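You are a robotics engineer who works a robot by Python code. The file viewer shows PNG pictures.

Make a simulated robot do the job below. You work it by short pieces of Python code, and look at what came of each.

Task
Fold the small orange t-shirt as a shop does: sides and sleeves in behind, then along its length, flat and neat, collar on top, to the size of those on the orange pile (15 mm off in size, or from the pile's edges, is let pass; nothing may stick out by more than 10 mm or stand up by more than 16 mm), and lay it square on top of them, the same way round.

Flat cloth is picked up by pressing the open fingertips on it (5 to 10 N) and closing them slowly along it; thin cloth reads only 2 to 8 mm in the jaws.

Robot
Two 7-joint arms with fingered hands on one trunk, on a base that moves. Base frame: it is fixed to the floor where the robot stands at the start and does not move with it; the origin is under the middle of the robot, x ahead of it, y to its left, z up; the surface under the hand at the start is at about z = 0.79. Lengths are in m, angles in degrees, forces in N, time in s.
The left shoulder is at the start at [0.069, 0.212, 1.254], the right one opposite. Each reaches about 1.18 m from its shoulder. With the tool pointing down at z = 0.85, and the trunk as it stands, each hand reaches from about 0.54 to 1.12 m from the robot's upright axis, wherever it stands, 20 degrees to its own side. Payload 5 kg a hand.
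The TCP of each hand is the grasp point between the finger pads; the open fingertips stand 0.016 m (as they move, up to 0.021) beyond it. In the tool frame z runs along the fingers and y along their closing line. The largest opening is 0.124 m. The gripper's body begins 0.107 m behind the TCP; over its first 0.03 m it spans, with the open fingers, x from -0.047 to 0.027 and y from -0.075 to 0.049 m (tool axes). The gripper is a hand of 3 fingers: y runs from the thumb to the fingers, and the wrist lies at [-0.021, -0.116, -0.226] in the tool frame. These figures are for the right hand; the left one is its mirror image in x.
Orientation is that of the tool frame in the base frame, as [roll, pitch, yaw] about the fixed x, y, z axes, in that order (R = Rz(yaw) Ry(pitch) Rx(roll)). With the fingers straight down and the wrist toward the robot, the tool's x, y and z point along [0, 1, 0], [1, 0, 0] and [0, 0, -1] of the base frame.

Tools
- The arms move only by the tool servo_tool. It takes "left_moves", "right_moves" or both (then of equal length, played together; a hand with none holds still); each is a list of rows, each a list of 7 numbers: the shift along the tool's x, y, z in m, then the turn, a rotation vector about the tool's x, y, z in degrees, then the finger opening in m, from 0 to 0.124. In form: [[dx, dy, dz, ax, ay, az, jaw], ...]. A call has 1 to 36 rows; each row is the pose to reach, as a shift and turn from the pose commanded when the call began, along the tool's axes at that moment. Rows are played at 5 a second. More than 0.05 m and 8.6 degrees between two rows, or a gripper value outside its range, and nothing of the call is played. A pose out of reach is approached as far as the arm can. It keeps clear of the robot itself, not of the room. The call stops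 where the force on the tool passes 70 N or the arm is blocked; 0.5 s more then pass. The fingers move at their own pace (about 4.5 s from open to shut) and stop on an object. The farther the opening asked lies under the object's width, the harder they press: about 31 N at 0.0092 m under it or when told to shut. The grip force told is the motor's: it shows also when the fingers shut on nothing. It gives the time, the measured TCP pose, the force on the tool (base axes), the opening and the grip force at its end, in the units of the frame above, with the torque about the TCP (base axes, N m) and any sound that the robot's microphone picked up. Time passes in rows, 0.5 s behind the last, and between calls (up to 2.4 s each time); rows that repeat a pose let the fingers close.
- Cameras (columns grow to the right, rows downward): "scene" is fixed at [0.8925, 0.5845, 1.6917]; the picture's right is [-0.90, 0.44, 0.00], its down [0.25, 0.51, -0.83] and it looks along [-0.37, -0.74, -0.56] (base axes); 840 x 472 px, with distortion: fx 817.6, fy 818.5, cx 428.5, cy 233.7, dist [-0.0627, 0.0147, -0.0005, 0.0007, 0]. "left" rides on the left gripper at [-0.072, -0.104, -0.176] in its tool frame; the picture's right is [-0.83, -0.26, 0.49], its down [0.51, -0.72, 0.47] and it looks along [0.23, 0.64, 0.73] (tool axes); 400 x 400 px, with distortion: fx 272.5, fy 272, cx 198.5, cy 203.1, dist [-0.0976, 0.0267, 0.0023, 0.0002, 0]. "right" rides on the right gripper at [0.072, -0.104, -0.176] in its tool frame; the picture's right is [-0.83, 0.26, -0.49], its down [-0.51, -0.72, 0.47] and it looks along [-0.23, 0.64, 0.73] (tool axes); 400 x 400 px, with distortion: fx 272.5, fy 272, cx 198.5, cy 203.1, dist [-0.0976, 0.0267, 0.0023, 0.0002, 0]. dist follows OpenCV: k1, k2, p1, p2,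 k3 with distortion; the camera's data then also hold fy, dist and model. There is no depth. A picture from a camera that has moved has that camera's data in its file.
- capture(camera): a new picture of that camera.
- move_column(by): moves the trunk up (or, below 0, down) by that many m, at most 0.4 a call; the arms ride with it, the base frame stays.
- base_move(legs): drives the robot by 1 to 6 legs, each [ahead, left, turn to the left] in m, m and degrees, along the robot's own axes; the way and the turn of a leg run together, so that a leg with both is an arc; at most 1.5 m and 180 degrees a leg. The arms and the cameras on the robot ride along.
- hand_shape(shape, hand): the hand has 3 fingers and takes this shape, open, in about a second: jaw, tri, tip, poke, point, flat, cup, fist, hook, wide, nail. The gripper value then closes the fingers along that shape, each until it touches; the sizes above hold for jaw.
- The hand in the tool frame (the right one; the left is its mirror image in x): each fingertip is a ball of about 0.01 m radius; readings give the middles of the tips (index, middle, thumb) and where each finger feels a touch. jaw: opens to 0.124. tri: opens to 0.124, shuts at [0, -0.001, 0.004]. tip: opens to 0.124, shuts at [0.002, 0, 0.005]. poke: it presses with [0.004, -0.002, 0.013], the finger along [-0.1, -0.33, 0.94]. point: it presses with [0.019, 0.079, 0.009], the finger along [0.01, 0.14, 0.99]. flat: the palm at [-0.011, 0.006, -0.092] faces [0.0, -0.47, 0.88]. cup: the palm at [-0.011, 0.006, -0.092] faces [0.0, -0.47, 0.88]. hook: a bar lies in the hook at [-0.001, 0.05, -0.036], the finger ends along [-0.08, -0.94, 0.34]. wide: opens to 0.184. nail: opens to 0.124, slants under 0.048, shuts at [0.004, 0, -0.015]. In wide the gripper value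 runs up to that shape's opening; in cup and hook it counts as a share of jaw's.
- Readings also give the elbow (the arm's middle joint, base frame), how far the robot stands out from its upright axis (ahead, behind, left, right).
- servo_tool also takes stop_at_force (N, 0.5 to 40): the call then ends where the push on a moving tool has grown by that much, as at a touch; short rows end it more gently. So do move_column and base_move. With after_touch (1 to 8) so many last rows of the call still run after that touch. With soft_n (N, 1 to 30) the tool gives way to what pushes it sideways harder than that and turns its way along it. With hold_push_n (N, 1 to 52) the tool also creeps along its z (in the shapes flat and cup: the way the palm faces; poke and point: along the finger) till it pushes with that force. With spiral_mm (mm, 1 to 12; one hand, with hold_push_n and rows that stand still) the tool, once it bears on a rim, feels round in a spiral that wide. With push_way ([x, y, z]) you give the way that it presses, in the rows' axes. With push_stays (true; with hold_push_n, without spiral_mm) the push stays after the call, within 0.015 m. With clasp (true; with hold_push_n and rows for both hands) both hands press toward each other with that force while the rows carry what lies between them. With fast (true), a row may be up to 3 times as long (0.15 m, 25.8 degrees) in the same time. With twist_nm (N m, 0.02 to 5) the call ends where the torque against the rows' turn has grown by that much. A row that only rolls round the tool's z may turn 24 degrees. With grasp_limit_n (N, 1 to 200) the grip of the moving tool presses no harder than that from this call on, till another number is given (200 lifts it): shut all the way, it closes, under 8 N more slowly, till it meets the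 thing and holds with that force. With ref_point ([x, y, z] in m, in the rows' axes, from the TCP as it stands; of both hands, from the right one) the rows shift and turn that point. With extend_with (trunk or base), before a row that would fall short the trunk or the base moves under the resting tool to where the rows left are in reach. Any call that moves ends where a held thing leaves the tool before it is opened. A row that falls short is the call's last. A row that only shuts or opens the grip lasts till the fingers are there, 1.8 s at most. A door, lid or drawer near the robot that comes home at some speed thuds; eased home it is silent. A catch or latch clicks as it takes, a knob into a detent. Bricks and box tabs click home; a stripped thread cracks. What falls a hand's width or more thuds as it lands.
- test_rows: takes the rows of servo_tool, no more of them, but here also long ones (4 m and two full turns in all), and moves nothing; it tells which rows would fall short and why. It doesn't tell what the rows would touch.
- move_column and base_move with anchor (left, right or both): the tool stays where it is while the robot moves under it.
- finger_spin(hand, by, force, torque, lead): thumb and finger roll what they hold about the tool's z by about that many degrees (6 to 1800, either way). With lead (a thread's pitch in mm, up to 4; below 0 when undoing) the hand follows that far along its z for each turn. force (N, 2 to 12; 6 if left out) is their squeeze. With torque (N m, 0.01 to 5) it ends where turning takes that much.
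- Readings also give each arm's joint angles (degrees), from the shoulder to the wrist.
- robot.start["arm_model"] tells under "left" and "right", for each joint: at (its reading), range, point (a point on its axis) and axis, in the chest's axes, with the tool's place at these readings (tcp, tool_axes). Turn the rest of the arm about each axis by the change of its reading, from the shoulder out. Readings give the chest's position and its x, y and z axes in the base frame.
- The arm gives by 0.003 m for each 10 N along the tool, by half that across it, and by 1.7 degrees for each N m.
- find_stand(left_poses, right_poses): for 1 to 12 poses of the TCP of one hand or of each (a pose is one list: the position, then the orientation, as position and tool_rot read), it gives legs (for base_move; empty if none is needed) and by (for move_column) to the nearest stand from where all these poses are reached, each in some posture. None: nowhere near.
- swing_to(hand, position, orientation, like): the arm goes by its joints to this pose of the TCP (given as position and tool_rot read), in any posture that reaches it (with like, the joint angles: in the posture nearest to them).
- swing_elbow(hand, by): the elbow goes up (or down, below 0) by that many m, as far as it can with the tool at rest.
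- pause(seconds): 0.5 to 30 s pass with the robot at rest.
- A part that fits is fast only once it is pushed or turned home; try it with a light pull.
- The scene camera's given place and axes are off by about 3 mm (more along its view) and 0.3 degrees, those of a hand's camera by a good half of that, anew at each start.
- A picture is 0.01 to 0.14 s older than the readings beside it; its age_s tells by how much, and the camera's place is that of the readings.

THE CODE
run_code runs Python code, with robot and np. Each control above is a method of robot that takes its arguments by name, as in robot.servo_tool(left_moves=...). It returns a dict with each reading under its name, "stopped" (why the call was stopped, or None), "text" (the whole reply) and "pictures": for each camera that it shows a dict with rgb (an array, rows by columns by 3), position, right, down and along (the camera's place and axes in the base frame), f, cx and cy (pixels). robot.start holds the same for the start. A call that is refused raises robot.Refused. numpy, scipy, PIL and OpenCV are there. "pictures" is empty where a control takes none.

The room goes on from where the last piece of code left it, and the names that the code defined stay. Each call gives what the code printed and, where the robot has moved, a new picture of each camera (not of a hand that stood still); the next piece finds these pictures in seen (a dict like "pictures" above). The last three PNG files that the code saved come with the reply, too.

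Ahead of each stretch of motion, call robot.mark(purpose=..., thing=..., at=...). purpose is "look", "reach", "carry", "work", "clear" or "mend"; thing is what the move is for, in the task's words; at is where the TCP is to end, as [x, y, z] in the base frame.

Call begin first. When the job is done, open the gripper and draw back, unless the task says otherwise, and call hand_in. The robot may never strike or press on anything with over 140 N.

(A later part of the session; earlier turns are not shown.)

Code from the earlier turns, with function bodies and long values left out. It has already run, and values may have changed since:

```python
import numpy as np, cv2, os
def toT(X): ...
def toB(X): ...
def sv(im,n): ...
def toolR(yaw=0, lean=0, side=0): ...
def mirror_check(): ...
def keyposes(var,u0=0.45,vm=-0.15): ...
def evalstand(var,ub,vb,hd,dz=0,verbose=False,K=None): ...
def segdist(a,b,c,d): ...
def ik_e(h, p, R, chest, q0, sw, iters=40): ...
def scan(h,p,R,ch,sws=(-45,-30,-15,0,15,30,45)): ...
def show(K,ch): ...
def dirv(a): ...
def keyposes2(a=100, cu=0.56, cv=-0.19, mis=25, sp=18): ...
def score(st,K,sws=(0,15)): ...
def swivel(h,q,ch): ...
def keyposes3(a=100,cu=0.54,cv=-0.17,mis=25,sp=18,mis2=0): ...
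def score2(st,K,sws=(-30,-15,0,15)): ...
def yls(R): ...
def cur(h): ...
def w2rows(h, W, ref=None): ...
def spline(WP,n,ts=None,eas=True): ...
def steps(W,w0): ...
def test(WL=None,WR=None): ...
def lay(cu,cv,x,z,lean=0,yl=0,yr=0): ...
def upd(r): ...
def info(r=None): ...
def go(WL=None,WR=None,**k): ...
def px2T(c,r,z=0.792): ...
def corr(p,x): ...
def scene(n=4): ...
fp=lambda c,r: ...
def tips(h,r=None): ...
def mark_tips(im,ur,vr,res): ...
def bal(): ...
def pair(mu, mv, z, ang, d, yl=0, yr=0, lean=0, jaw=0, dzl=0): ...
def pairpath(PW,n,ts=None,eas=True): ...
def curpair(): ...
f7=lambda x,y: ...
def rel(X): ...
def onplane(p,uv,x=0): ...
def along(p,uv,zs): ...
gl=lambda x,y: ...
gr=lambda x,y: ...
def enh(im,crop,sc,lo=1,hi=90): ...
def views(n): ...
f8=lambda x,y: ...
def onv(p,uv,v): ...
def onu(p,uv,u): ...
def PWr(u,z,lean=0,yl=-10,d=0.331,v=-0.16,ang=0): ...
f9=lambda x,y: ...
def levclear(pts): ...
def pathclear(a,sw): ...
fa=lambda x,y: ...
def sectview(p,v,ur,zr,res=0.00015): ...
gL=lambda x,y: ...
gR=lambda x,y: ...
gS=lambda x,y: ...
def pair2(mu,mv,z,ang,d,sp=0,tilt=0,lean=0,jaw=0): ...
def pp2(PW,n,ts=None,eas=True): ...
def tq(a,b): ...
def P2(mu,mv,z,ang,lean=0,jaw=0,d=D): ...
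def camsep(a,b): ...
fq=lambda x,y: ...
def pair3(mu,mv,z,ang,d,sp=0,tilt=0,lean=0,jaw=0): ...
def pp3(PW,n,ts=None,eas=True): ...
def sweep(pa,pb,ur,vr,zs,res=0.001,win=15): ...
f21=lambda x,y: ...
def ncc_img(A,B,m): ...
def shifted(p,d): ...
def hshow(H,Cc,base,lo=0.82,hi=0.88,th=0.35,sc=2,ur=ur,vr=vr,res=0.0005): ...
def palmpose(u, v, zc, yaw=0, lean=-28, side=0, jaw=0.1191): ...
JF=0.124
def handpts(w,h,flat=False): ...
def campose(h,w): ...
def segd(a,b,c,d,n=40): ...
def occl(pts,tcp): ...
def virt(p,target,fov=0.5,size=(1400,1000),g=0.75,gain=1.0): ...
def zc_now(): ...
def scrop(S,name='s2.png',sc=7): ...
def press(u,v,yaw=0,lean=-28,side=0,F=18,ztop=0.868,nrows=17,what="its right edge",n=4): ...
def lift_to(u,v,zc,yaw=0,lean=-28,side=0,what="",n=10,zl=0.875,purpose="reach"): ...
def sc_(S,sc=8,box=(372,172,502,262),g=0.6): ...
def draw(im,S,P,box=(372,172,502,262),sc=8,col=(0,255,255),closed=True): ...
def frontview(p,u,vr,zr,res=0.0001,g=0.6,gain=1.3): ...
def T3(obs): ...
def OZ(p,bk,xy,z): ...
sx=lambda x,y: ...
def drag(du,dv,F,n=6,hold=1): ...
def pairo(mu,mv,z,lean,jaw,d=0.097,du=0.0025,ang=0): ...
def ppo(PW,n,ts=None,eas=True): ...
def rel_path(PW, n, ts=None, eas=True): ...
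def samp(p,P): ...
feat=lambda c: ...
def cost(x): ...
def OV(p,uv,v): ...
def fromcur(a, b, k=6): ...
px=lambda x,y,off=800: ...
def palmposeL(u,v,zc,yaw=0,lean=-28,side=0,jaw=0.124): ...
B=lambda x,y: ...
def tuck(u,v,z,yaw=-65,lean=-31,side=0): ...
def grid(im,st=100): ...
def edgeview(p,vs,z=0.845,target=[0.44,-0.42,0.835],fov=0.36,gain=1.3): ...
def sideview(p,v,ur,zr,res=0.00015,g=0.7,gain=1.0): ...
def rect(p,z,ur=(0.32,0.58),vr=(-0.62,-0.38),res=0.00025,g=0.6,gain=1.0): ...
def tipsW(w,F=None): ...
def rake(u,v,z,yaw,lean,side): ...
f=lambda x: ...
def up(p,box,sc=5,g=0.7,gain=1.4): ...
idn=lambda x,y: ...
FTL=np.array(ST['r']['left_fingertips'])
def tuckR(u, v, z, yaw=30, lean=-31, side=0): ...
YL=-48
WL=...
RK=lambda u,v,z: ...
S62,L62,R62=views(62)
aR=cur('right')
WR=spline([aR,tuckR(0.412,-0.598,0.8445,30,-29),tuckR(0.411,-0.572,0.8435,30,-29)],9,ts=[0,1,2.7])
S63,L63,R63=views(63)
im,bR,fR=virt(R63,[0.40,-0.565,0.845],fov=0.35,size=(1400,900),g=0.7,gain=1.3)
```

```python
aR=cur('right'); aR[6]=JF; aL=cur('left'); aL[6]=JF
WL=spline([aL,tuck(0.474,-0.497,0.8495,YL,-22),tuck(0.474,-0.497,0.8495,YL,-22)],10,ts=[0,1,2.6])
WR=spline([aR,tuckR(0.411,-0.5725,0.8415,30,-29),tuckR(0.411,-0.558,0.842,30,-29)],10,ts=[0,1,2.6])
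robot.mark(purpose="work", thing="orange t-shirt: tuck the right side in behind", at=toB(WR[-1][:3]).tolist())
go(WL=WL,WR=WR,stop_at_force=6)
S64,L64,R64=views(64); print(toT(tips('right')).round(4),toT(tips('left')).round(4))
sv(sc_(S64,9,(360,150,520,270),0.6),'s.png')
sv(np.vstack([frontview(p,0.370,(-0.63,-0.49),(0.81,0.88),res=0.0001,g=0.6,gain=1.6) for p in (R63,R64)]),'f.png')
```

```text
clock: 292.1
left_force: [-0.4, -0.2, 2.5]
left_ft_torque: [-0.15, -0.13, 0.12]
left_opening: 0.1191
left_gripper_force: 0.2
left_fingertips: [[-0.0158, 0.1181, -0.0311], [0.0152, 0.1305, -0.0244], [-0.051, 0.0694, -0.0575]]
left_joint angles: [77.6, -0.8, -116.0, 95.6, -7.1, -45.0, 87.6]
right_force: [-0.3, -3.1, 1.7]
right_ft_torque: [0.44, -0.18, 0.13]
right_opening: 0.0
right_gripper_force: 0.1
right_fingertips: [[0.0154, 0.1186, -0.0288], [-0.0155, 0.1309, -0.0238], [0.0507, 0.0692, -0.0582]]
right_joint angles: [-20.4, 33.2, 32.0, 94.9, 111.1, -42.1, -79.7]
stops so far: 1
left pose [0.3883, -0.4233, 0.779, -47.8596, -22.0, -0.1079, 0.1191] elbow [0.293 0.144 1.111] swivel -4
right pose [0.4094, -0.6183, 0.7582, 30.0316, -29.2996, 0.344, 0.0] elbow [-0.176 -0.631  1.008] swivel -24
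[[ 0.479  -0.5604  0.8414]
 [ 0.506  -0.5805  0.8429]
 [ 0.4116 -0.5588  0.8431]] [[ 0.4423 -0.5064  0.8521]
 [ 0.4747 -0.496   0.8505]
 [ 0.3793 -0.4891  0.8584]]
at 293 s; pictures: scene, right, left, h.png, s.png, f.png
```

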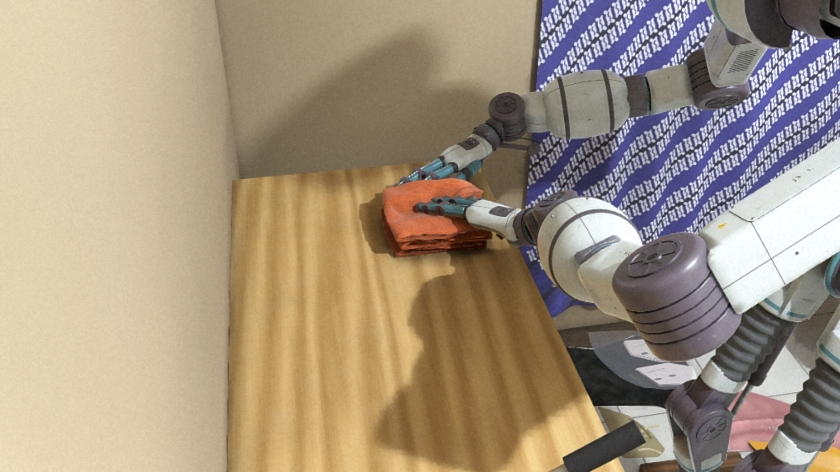

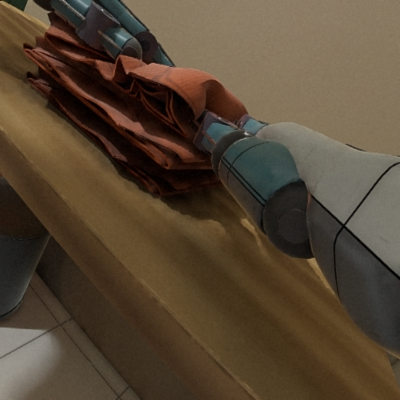

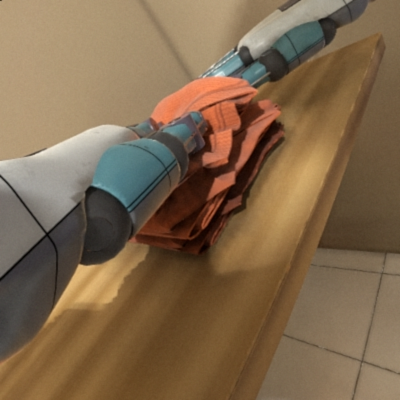

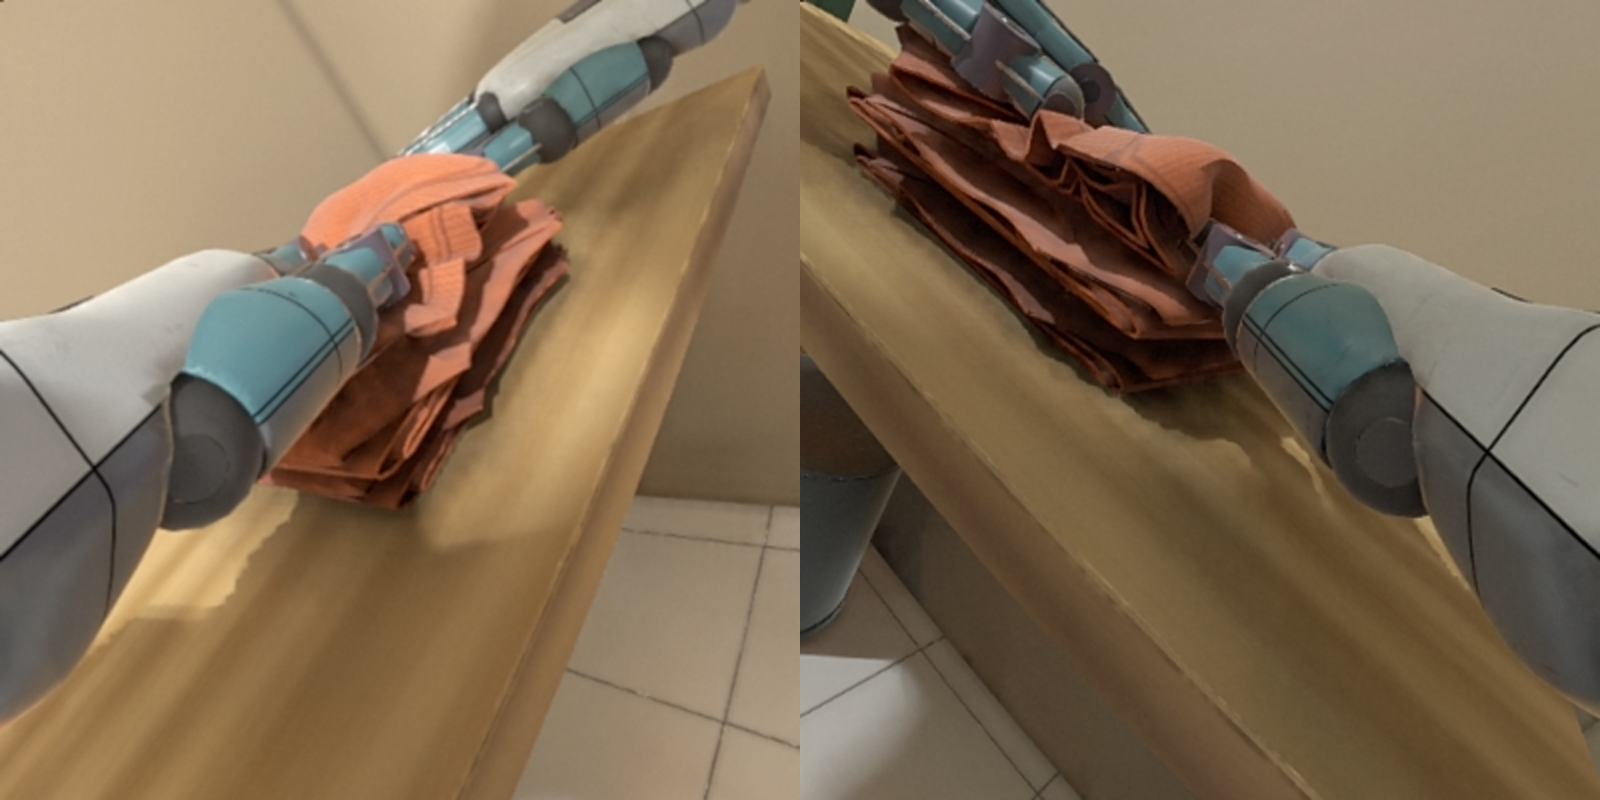

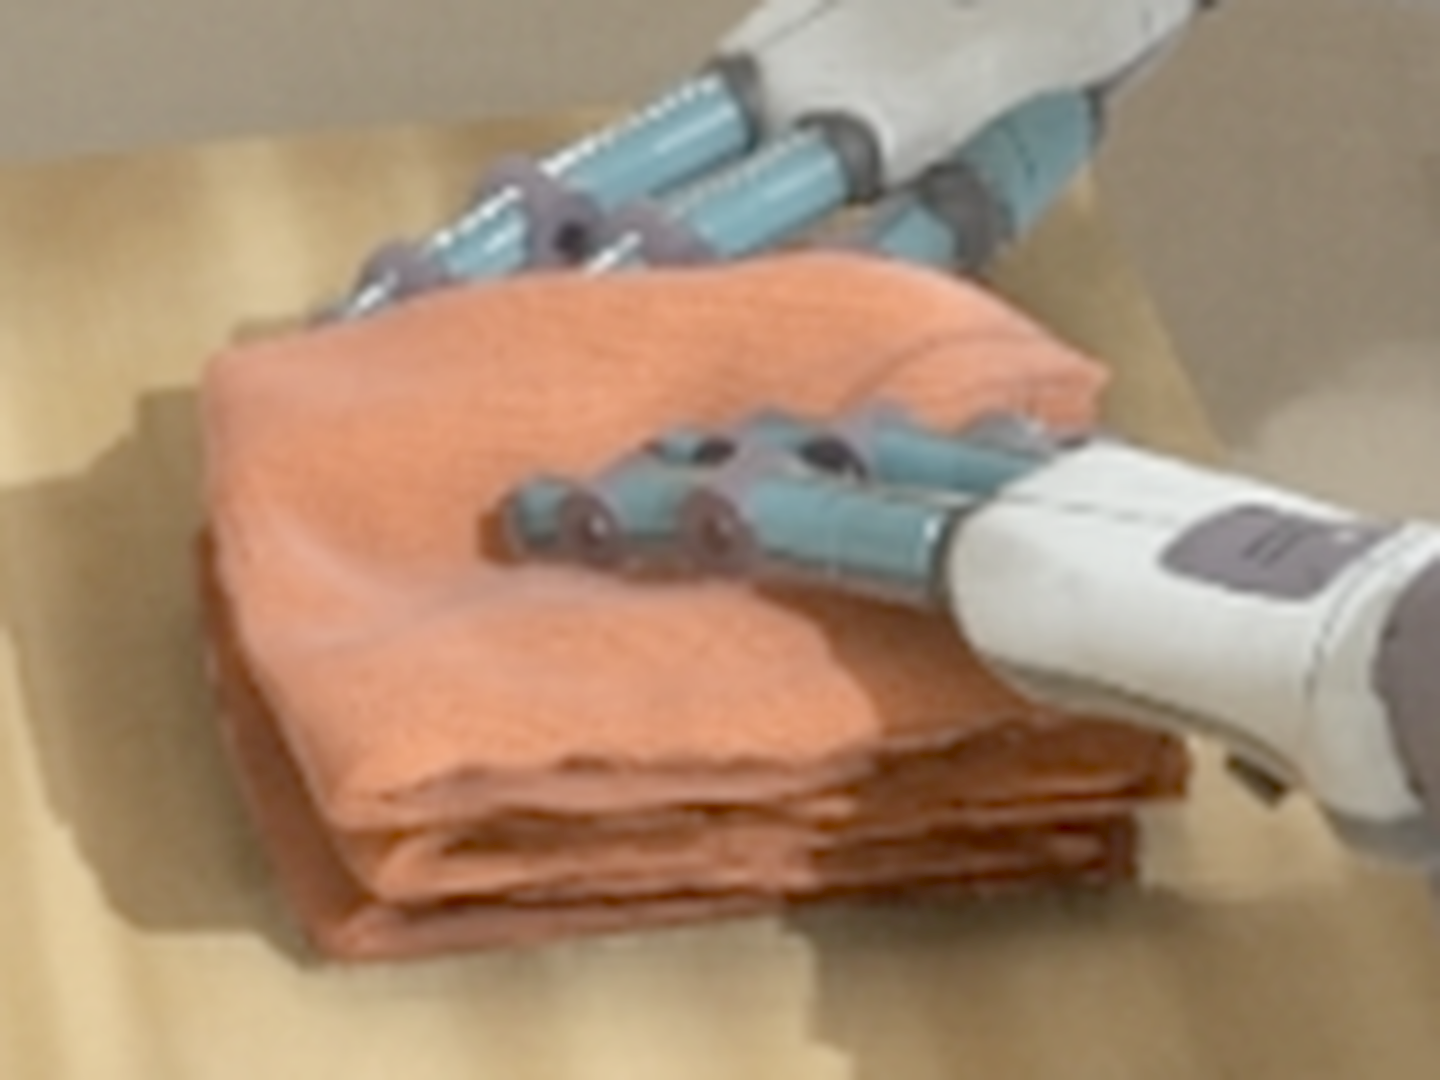

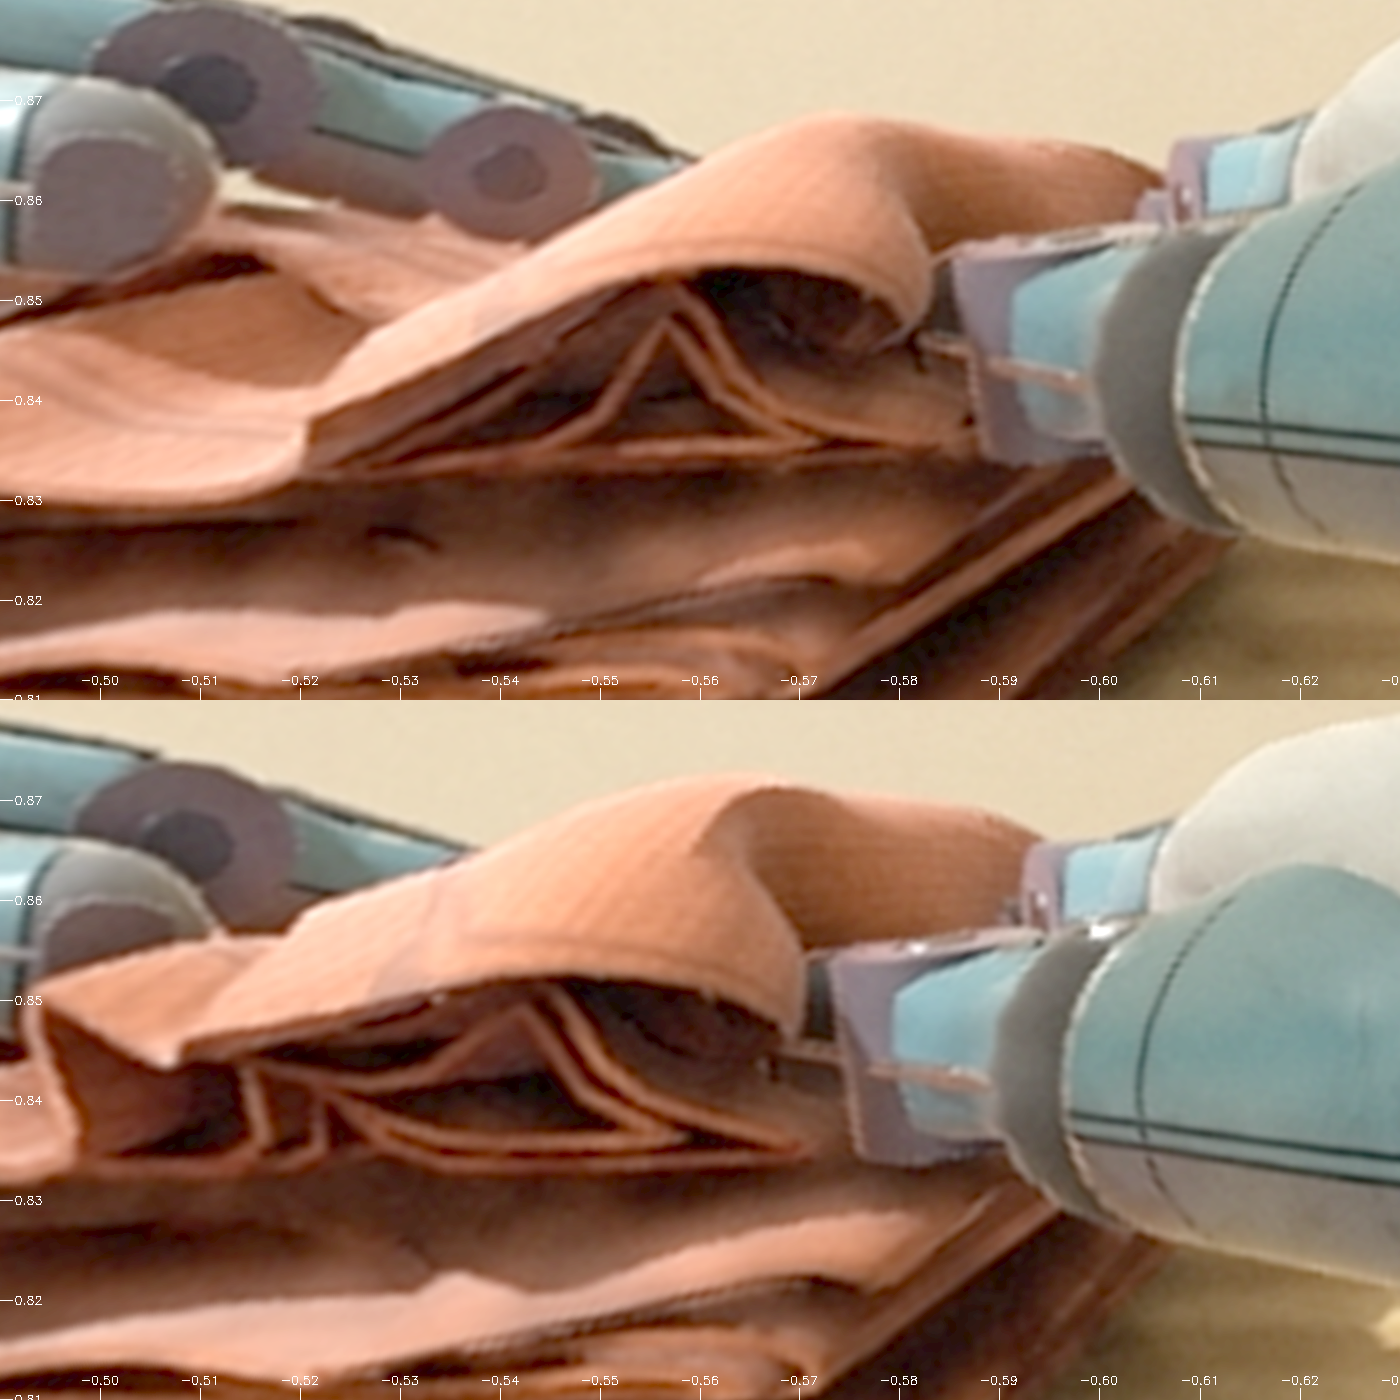

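```python
aL=cur('left'); aL[6]=JF
WL=spline([aL,tuck(0.474,-0.508,0.8500,YL,-22),tuck(0.473,-0.520,0.858,-46,-24),tuck(0.472,-0.536,0.868,-43,-26),tuck(0.471,-0.553,0.873,-41,-27)],13,ts=[0,1.3,2.4,3.5,4.6])
print(steps(WL,aL)); test(WL=WL); print(tipsW(WL[-1],FTL).round(3).tolist(),pathclear(WL,-4))
robot.mark(purpose="work", thing="orange t-shirt: wipe the right side over into its fold", at=toB(WL[-1][:3]).tolist())
go(WL=WL,stop_at_force=6)
S65,L65,R65=views(65); print(toT(tips('right')).round(4),toT(tips('left')).round(4))
sv(sc_(S65,9,(360,150,520,270),0.6),'s.png')
sv(np.vstack([frontview(p,0.370,(-0.62,-0.45),(0.81,0.885),res=0.00012,g=0.6,gain=1.6) for p in (R64,R65)]),'f.png')
```

```text
(np.float64(0.0093), np.float64(1.5))
every row is in reach
left fingertips at the last pose, as now bent (base frame): [[0.273, -0.665, 0.872], [0.307, -0.659, 0.872], [0.213, -0.637, 0.874]]
[[0.441, -0.567, 0.873], [0.471, -0.552, 0.873], [0.376, -0.556, 0.875]] ([81, 107, 137], 13)
clock: 296.8
left_force: [-0.1, 4.5, 2.6]
left_ft_torque: [-0.42, -0.1, 0.38]
left_opening: 0.0
left_gripper_force: 0.1
left_fingertips: [[-0.0161, 0.1191, -0.0309], [0.0161, 0.1304, -0.022], [-0.051, 0.0694, -0.0575]]
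left_joint angles: [57.5, -3.9, -99.3, 90.6, -16.7, -50.9, 72.1]
right_force: [-0.8, -4.6, -0.5]
right_ft_torque: [0.56, -0.13, -0.03]
right_opening: 0.1191
right_gripper_force: 0.0
right_fingertips: [[0.015, 0.1176, -0.0299], [-0.0155, 0.1309, -0.0238], [0.0518, 0.0691, -0.0579]]
right_joint angles: [-20.4, 33.4, 32.0, 94.9, 111.2, -41.9, -79.2]
stops so far: 1
left pose [0.383, -0.4934, 0.7923, -40.1438, -27.4996, -0.3382, 0.0] elbow [0.201 0.095 0.989] swivel -34
right pose [0.4094, -0.619, 0.7578, 29.5088, -29.1976, 0.8019, 0.1191] elbow [-0.176 -0.632  1.008] swivel -24
[[ 0.4788 -0.563   0.8414]
 [ 0.5067 -0.5822  0.8422]
 [ 0.4119 -0.559   0.8427]] [[ 0.4425 -0.5644  0.8748]
 [ 0.4741 -0.549   0.8719]
 [ 0.377  -0.5546  0.8756]]
at 299 s; pictures: scene, left, h.png, s.png, f.png
```

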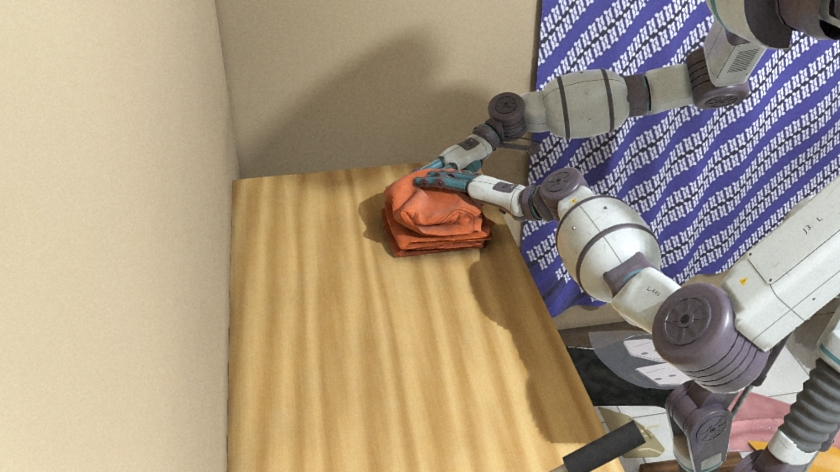

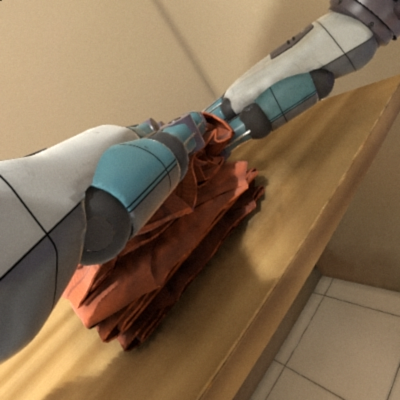

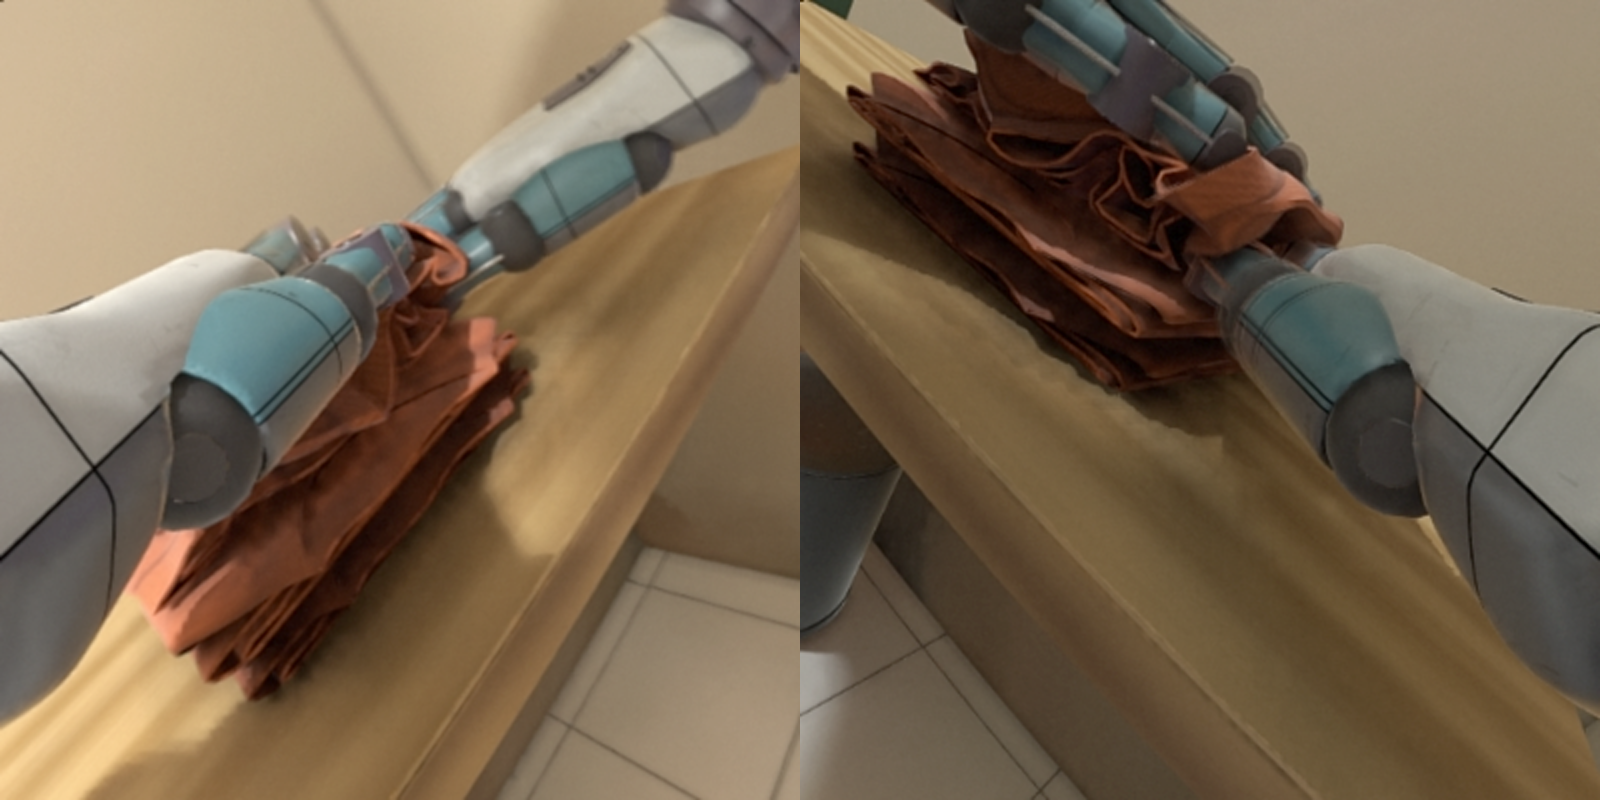

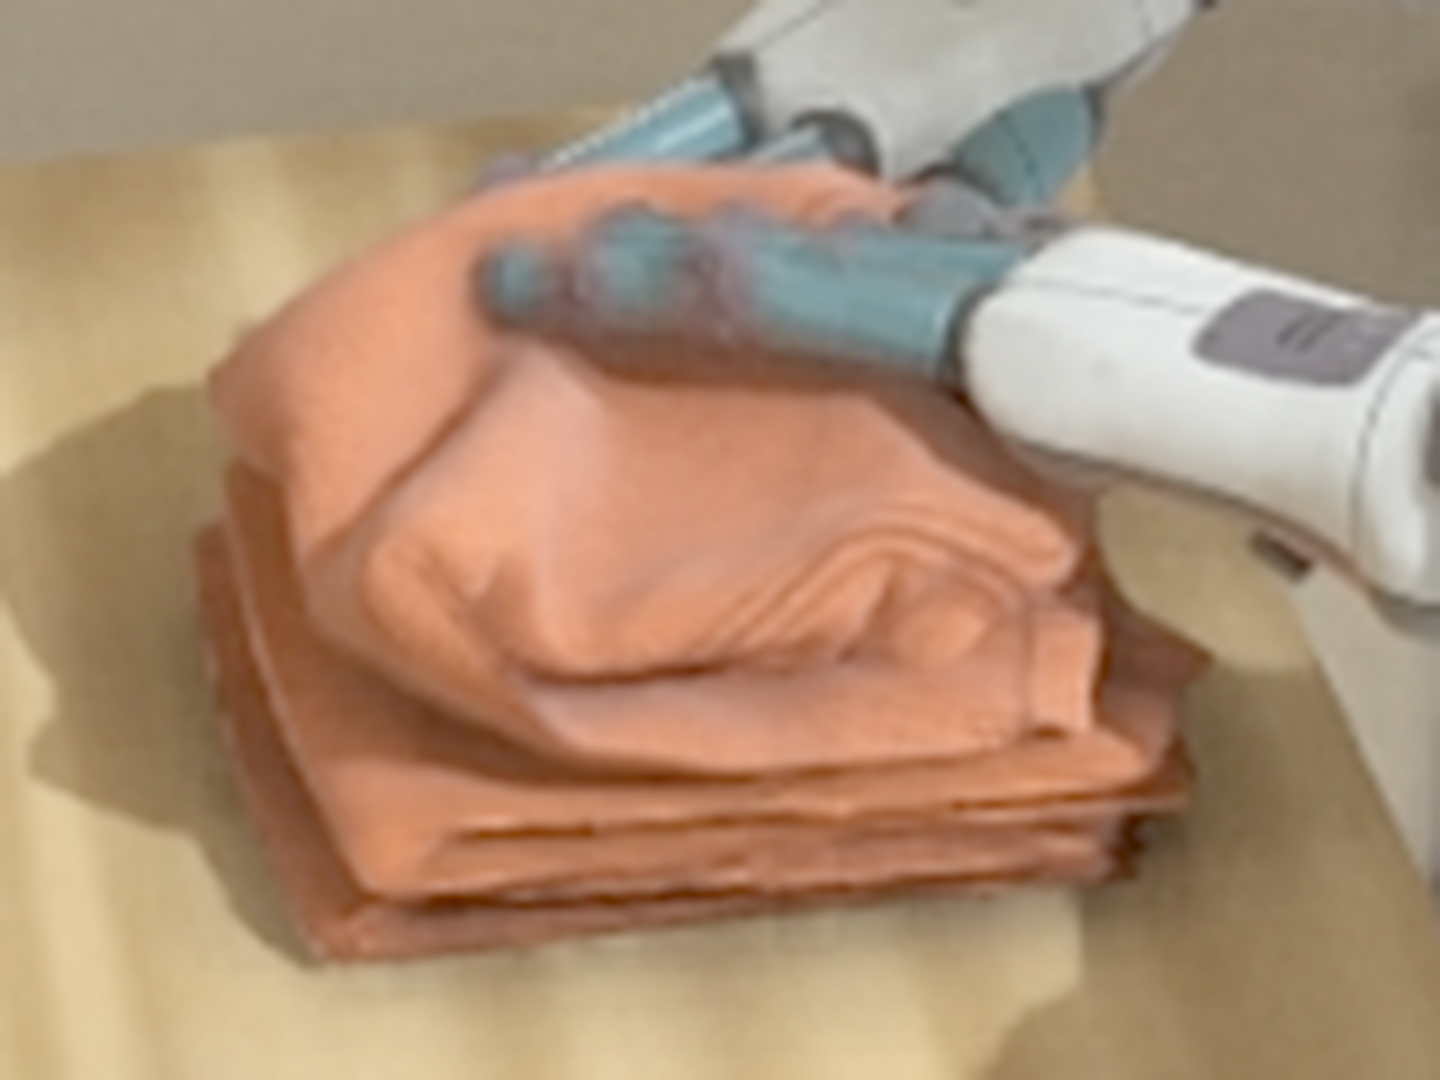

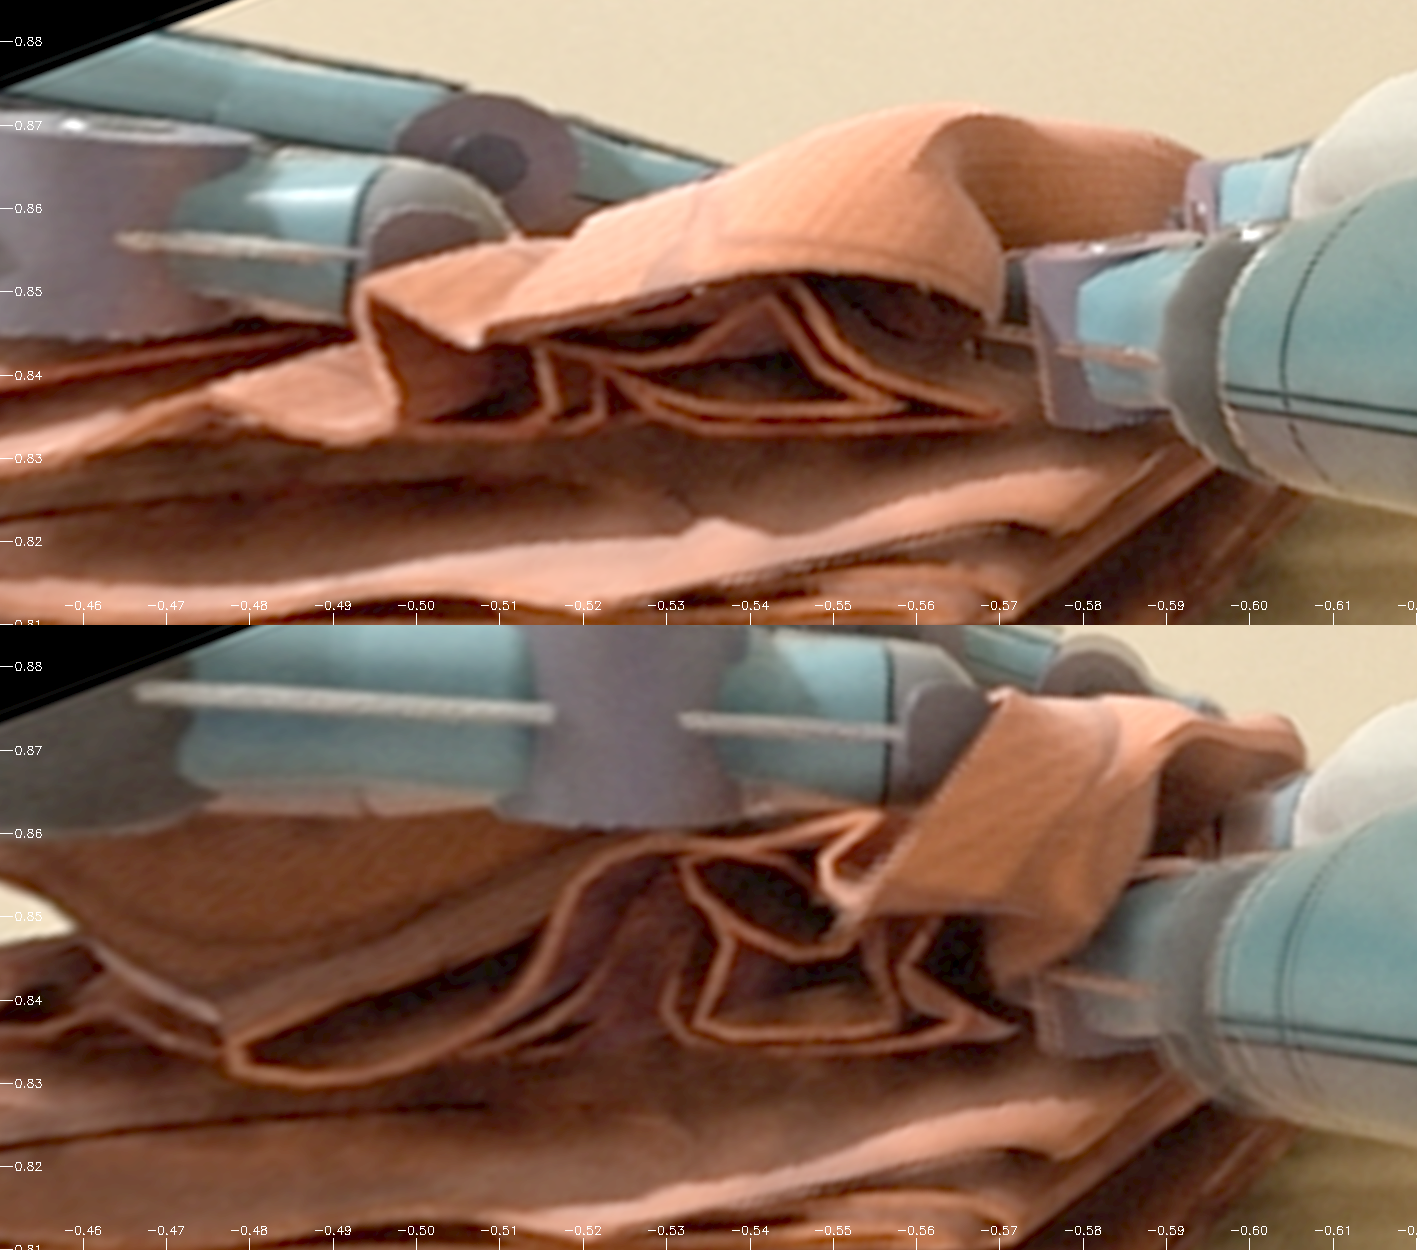

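```python
r=robot.capture(camera='scene'); print(r['text'][:1500])
S,L,R=views(66)
imS,bS,fS=virt(S,[0.45,-0.50,0.85],fov=0.082,size=(1400,1000),g=0.6); sv(grid(imS),'s.png')
imL,bL,fL=virt(L,[0.39,-0.50,0.85],fov=0.62,size=(1500,900),g=0.7,gain=1.2); sv(grid(imL),'l.png')
imR,bR,fR=virt(R,[0.39,-0.51,0.85],fov=0.42,size=(1500,900),g=0.6,gain=1.6); sv(grid(imR),'r.png')
```

```text
taken
at 300 s; pictures: s.png, l.png, r.png
```

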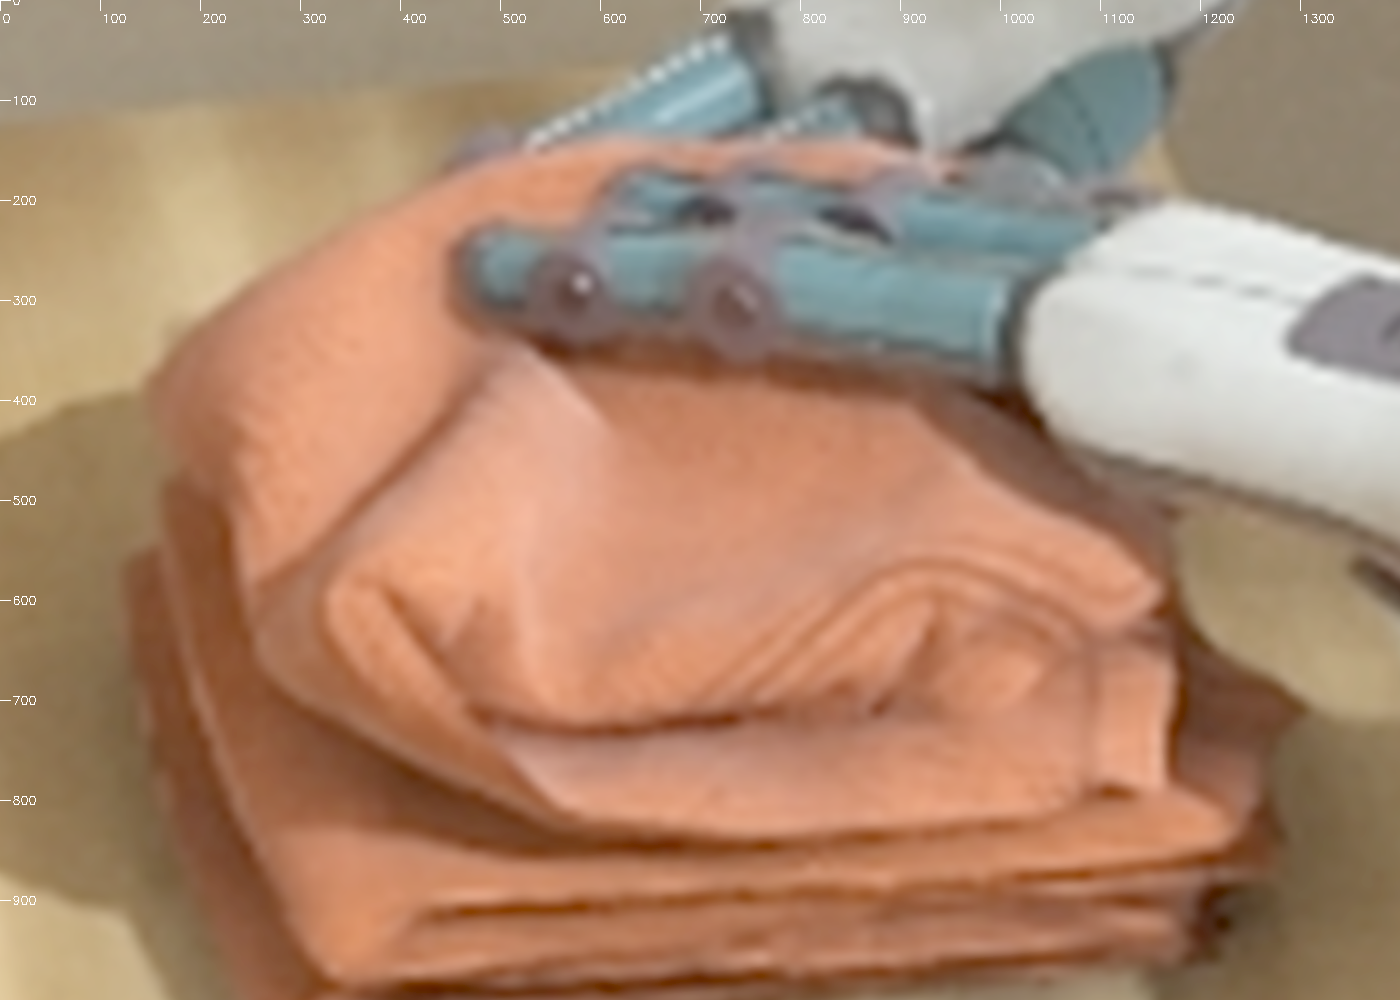

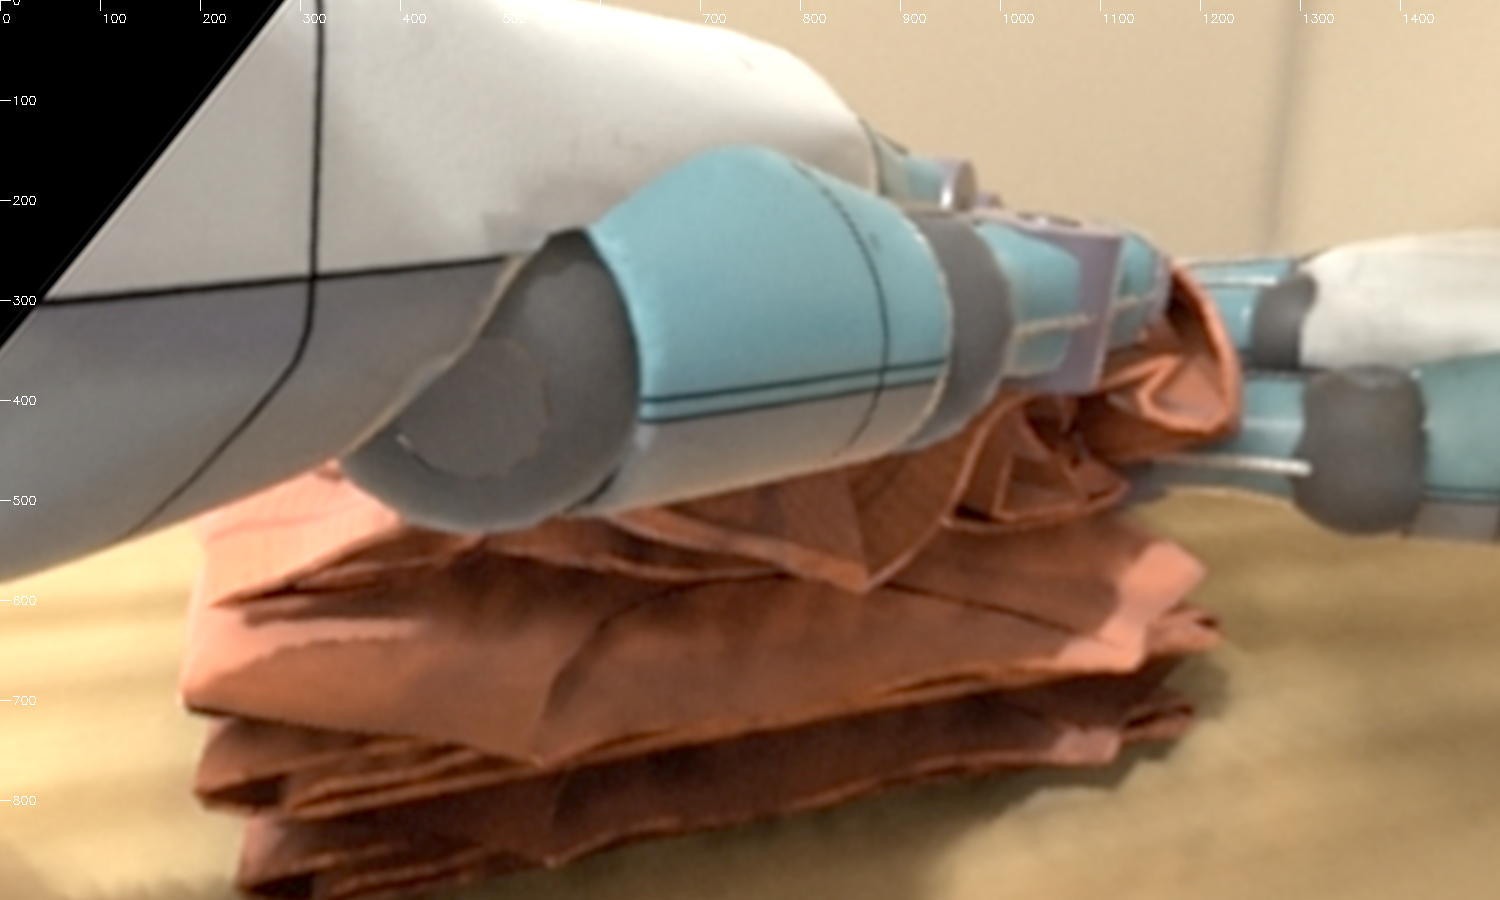

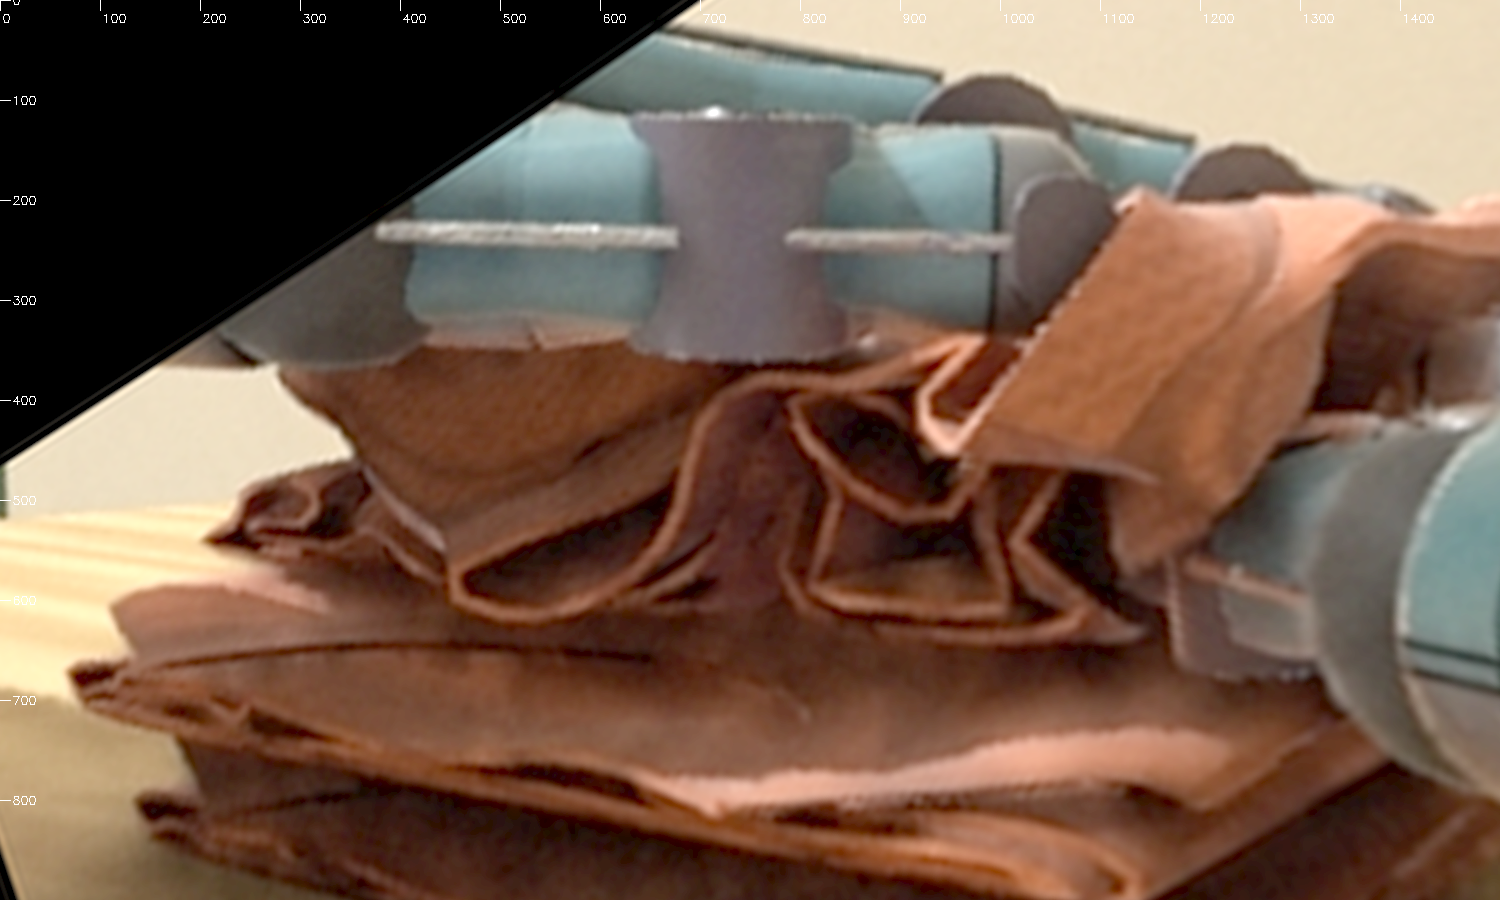

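```python
aL=cur('left'); aL[6]=JF
WL=spline([aL,tuck(0.472,-0.536,0.8665,-43,-26),tuck(0.473,-0.519,0.856,-46,-24)],8,ts=[0,1,2])
robot.mark(purpose="mend", thing="orange t-shirt: bring the dragged top panel back", at=toB(WL[-1][:3]).tolist())
go(WL=WL,stop_at_force=6)
def look(n,ur=0.370):
    S,L,R=views(n); print('R',toT(tips('right')).round(4).tolist()); print('L',toT(tips('left')).round(4).tolist())
    sv(sc_(S,9,(360,150,520,270),0.6),'s.png'); return S,L,R
S67,L67,R67=look(67)
sv(np.vstack([frontview(p,0.370,(-0.62,-0.45),(0.81,0.885),res=0.00012,g=0.6,gain=1.6) for p in (R64,R67)]),'f.png')
```

```text
clock: 301.9
left_force: [-1.0, -0.5, 1.8]
left_ft_torque: [-0.02, -0.14, 0.07]
left_opening: 0.0
left_gripper_force: 0.0
left_fingertips: [[-0.0161, 0.1191, -0.0309], [0.0151, 0.1309, -0.0245], [-0.051, 0.0694, -0.0575]]
left_joint angles: [57.3, 1.5, -95.7, 93.4, -6.6, -44.5, 59.2]
right_force: [0.2, -1.0, 0.9]
right_ft_torque: [0.25, -0.09, 0.13]
right_opening: 0.1191
right_gripper_force: 0.1
right_fingertips: [[0.0163, 0.1187, -0.0307], [-0.0155, 0.1309, -0.0238], [0.0507, 0.0692, -0.0585]]
right_touch: [-, -, [0.0376, 0.0352, -0.0689]]
right_joint angles: [-20.5, 33.4, 31.9, 95.1, 110.8, -41.8, -79.5]
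stops so far: 1
left pose [0.387, -0.4512, 0.7811, -46.8304, -23.4997, 0.3271, 0.0] elbow [0.196 0.14  0.987] swivel -34
right pose [0.4095, -0.618, 0.7576, 30.1443, -29.1, 0.1144, 0.1191] elbow [-0.176 -0.631  1.009] swivel -24
R [[0.4781, -0.5594, 0.8422], [0.5062, -0.5799, 0.842], [0.4117, -0.5583, 0.8425]]
L [[0.4415, -0.5331, 0.8568], [0.4733, -0.5214, 0.8558], [0.3775, -0.5161, 0.8612]]
at 302 s; pictures: scene, right, left, h.png, s.png, f.png
```

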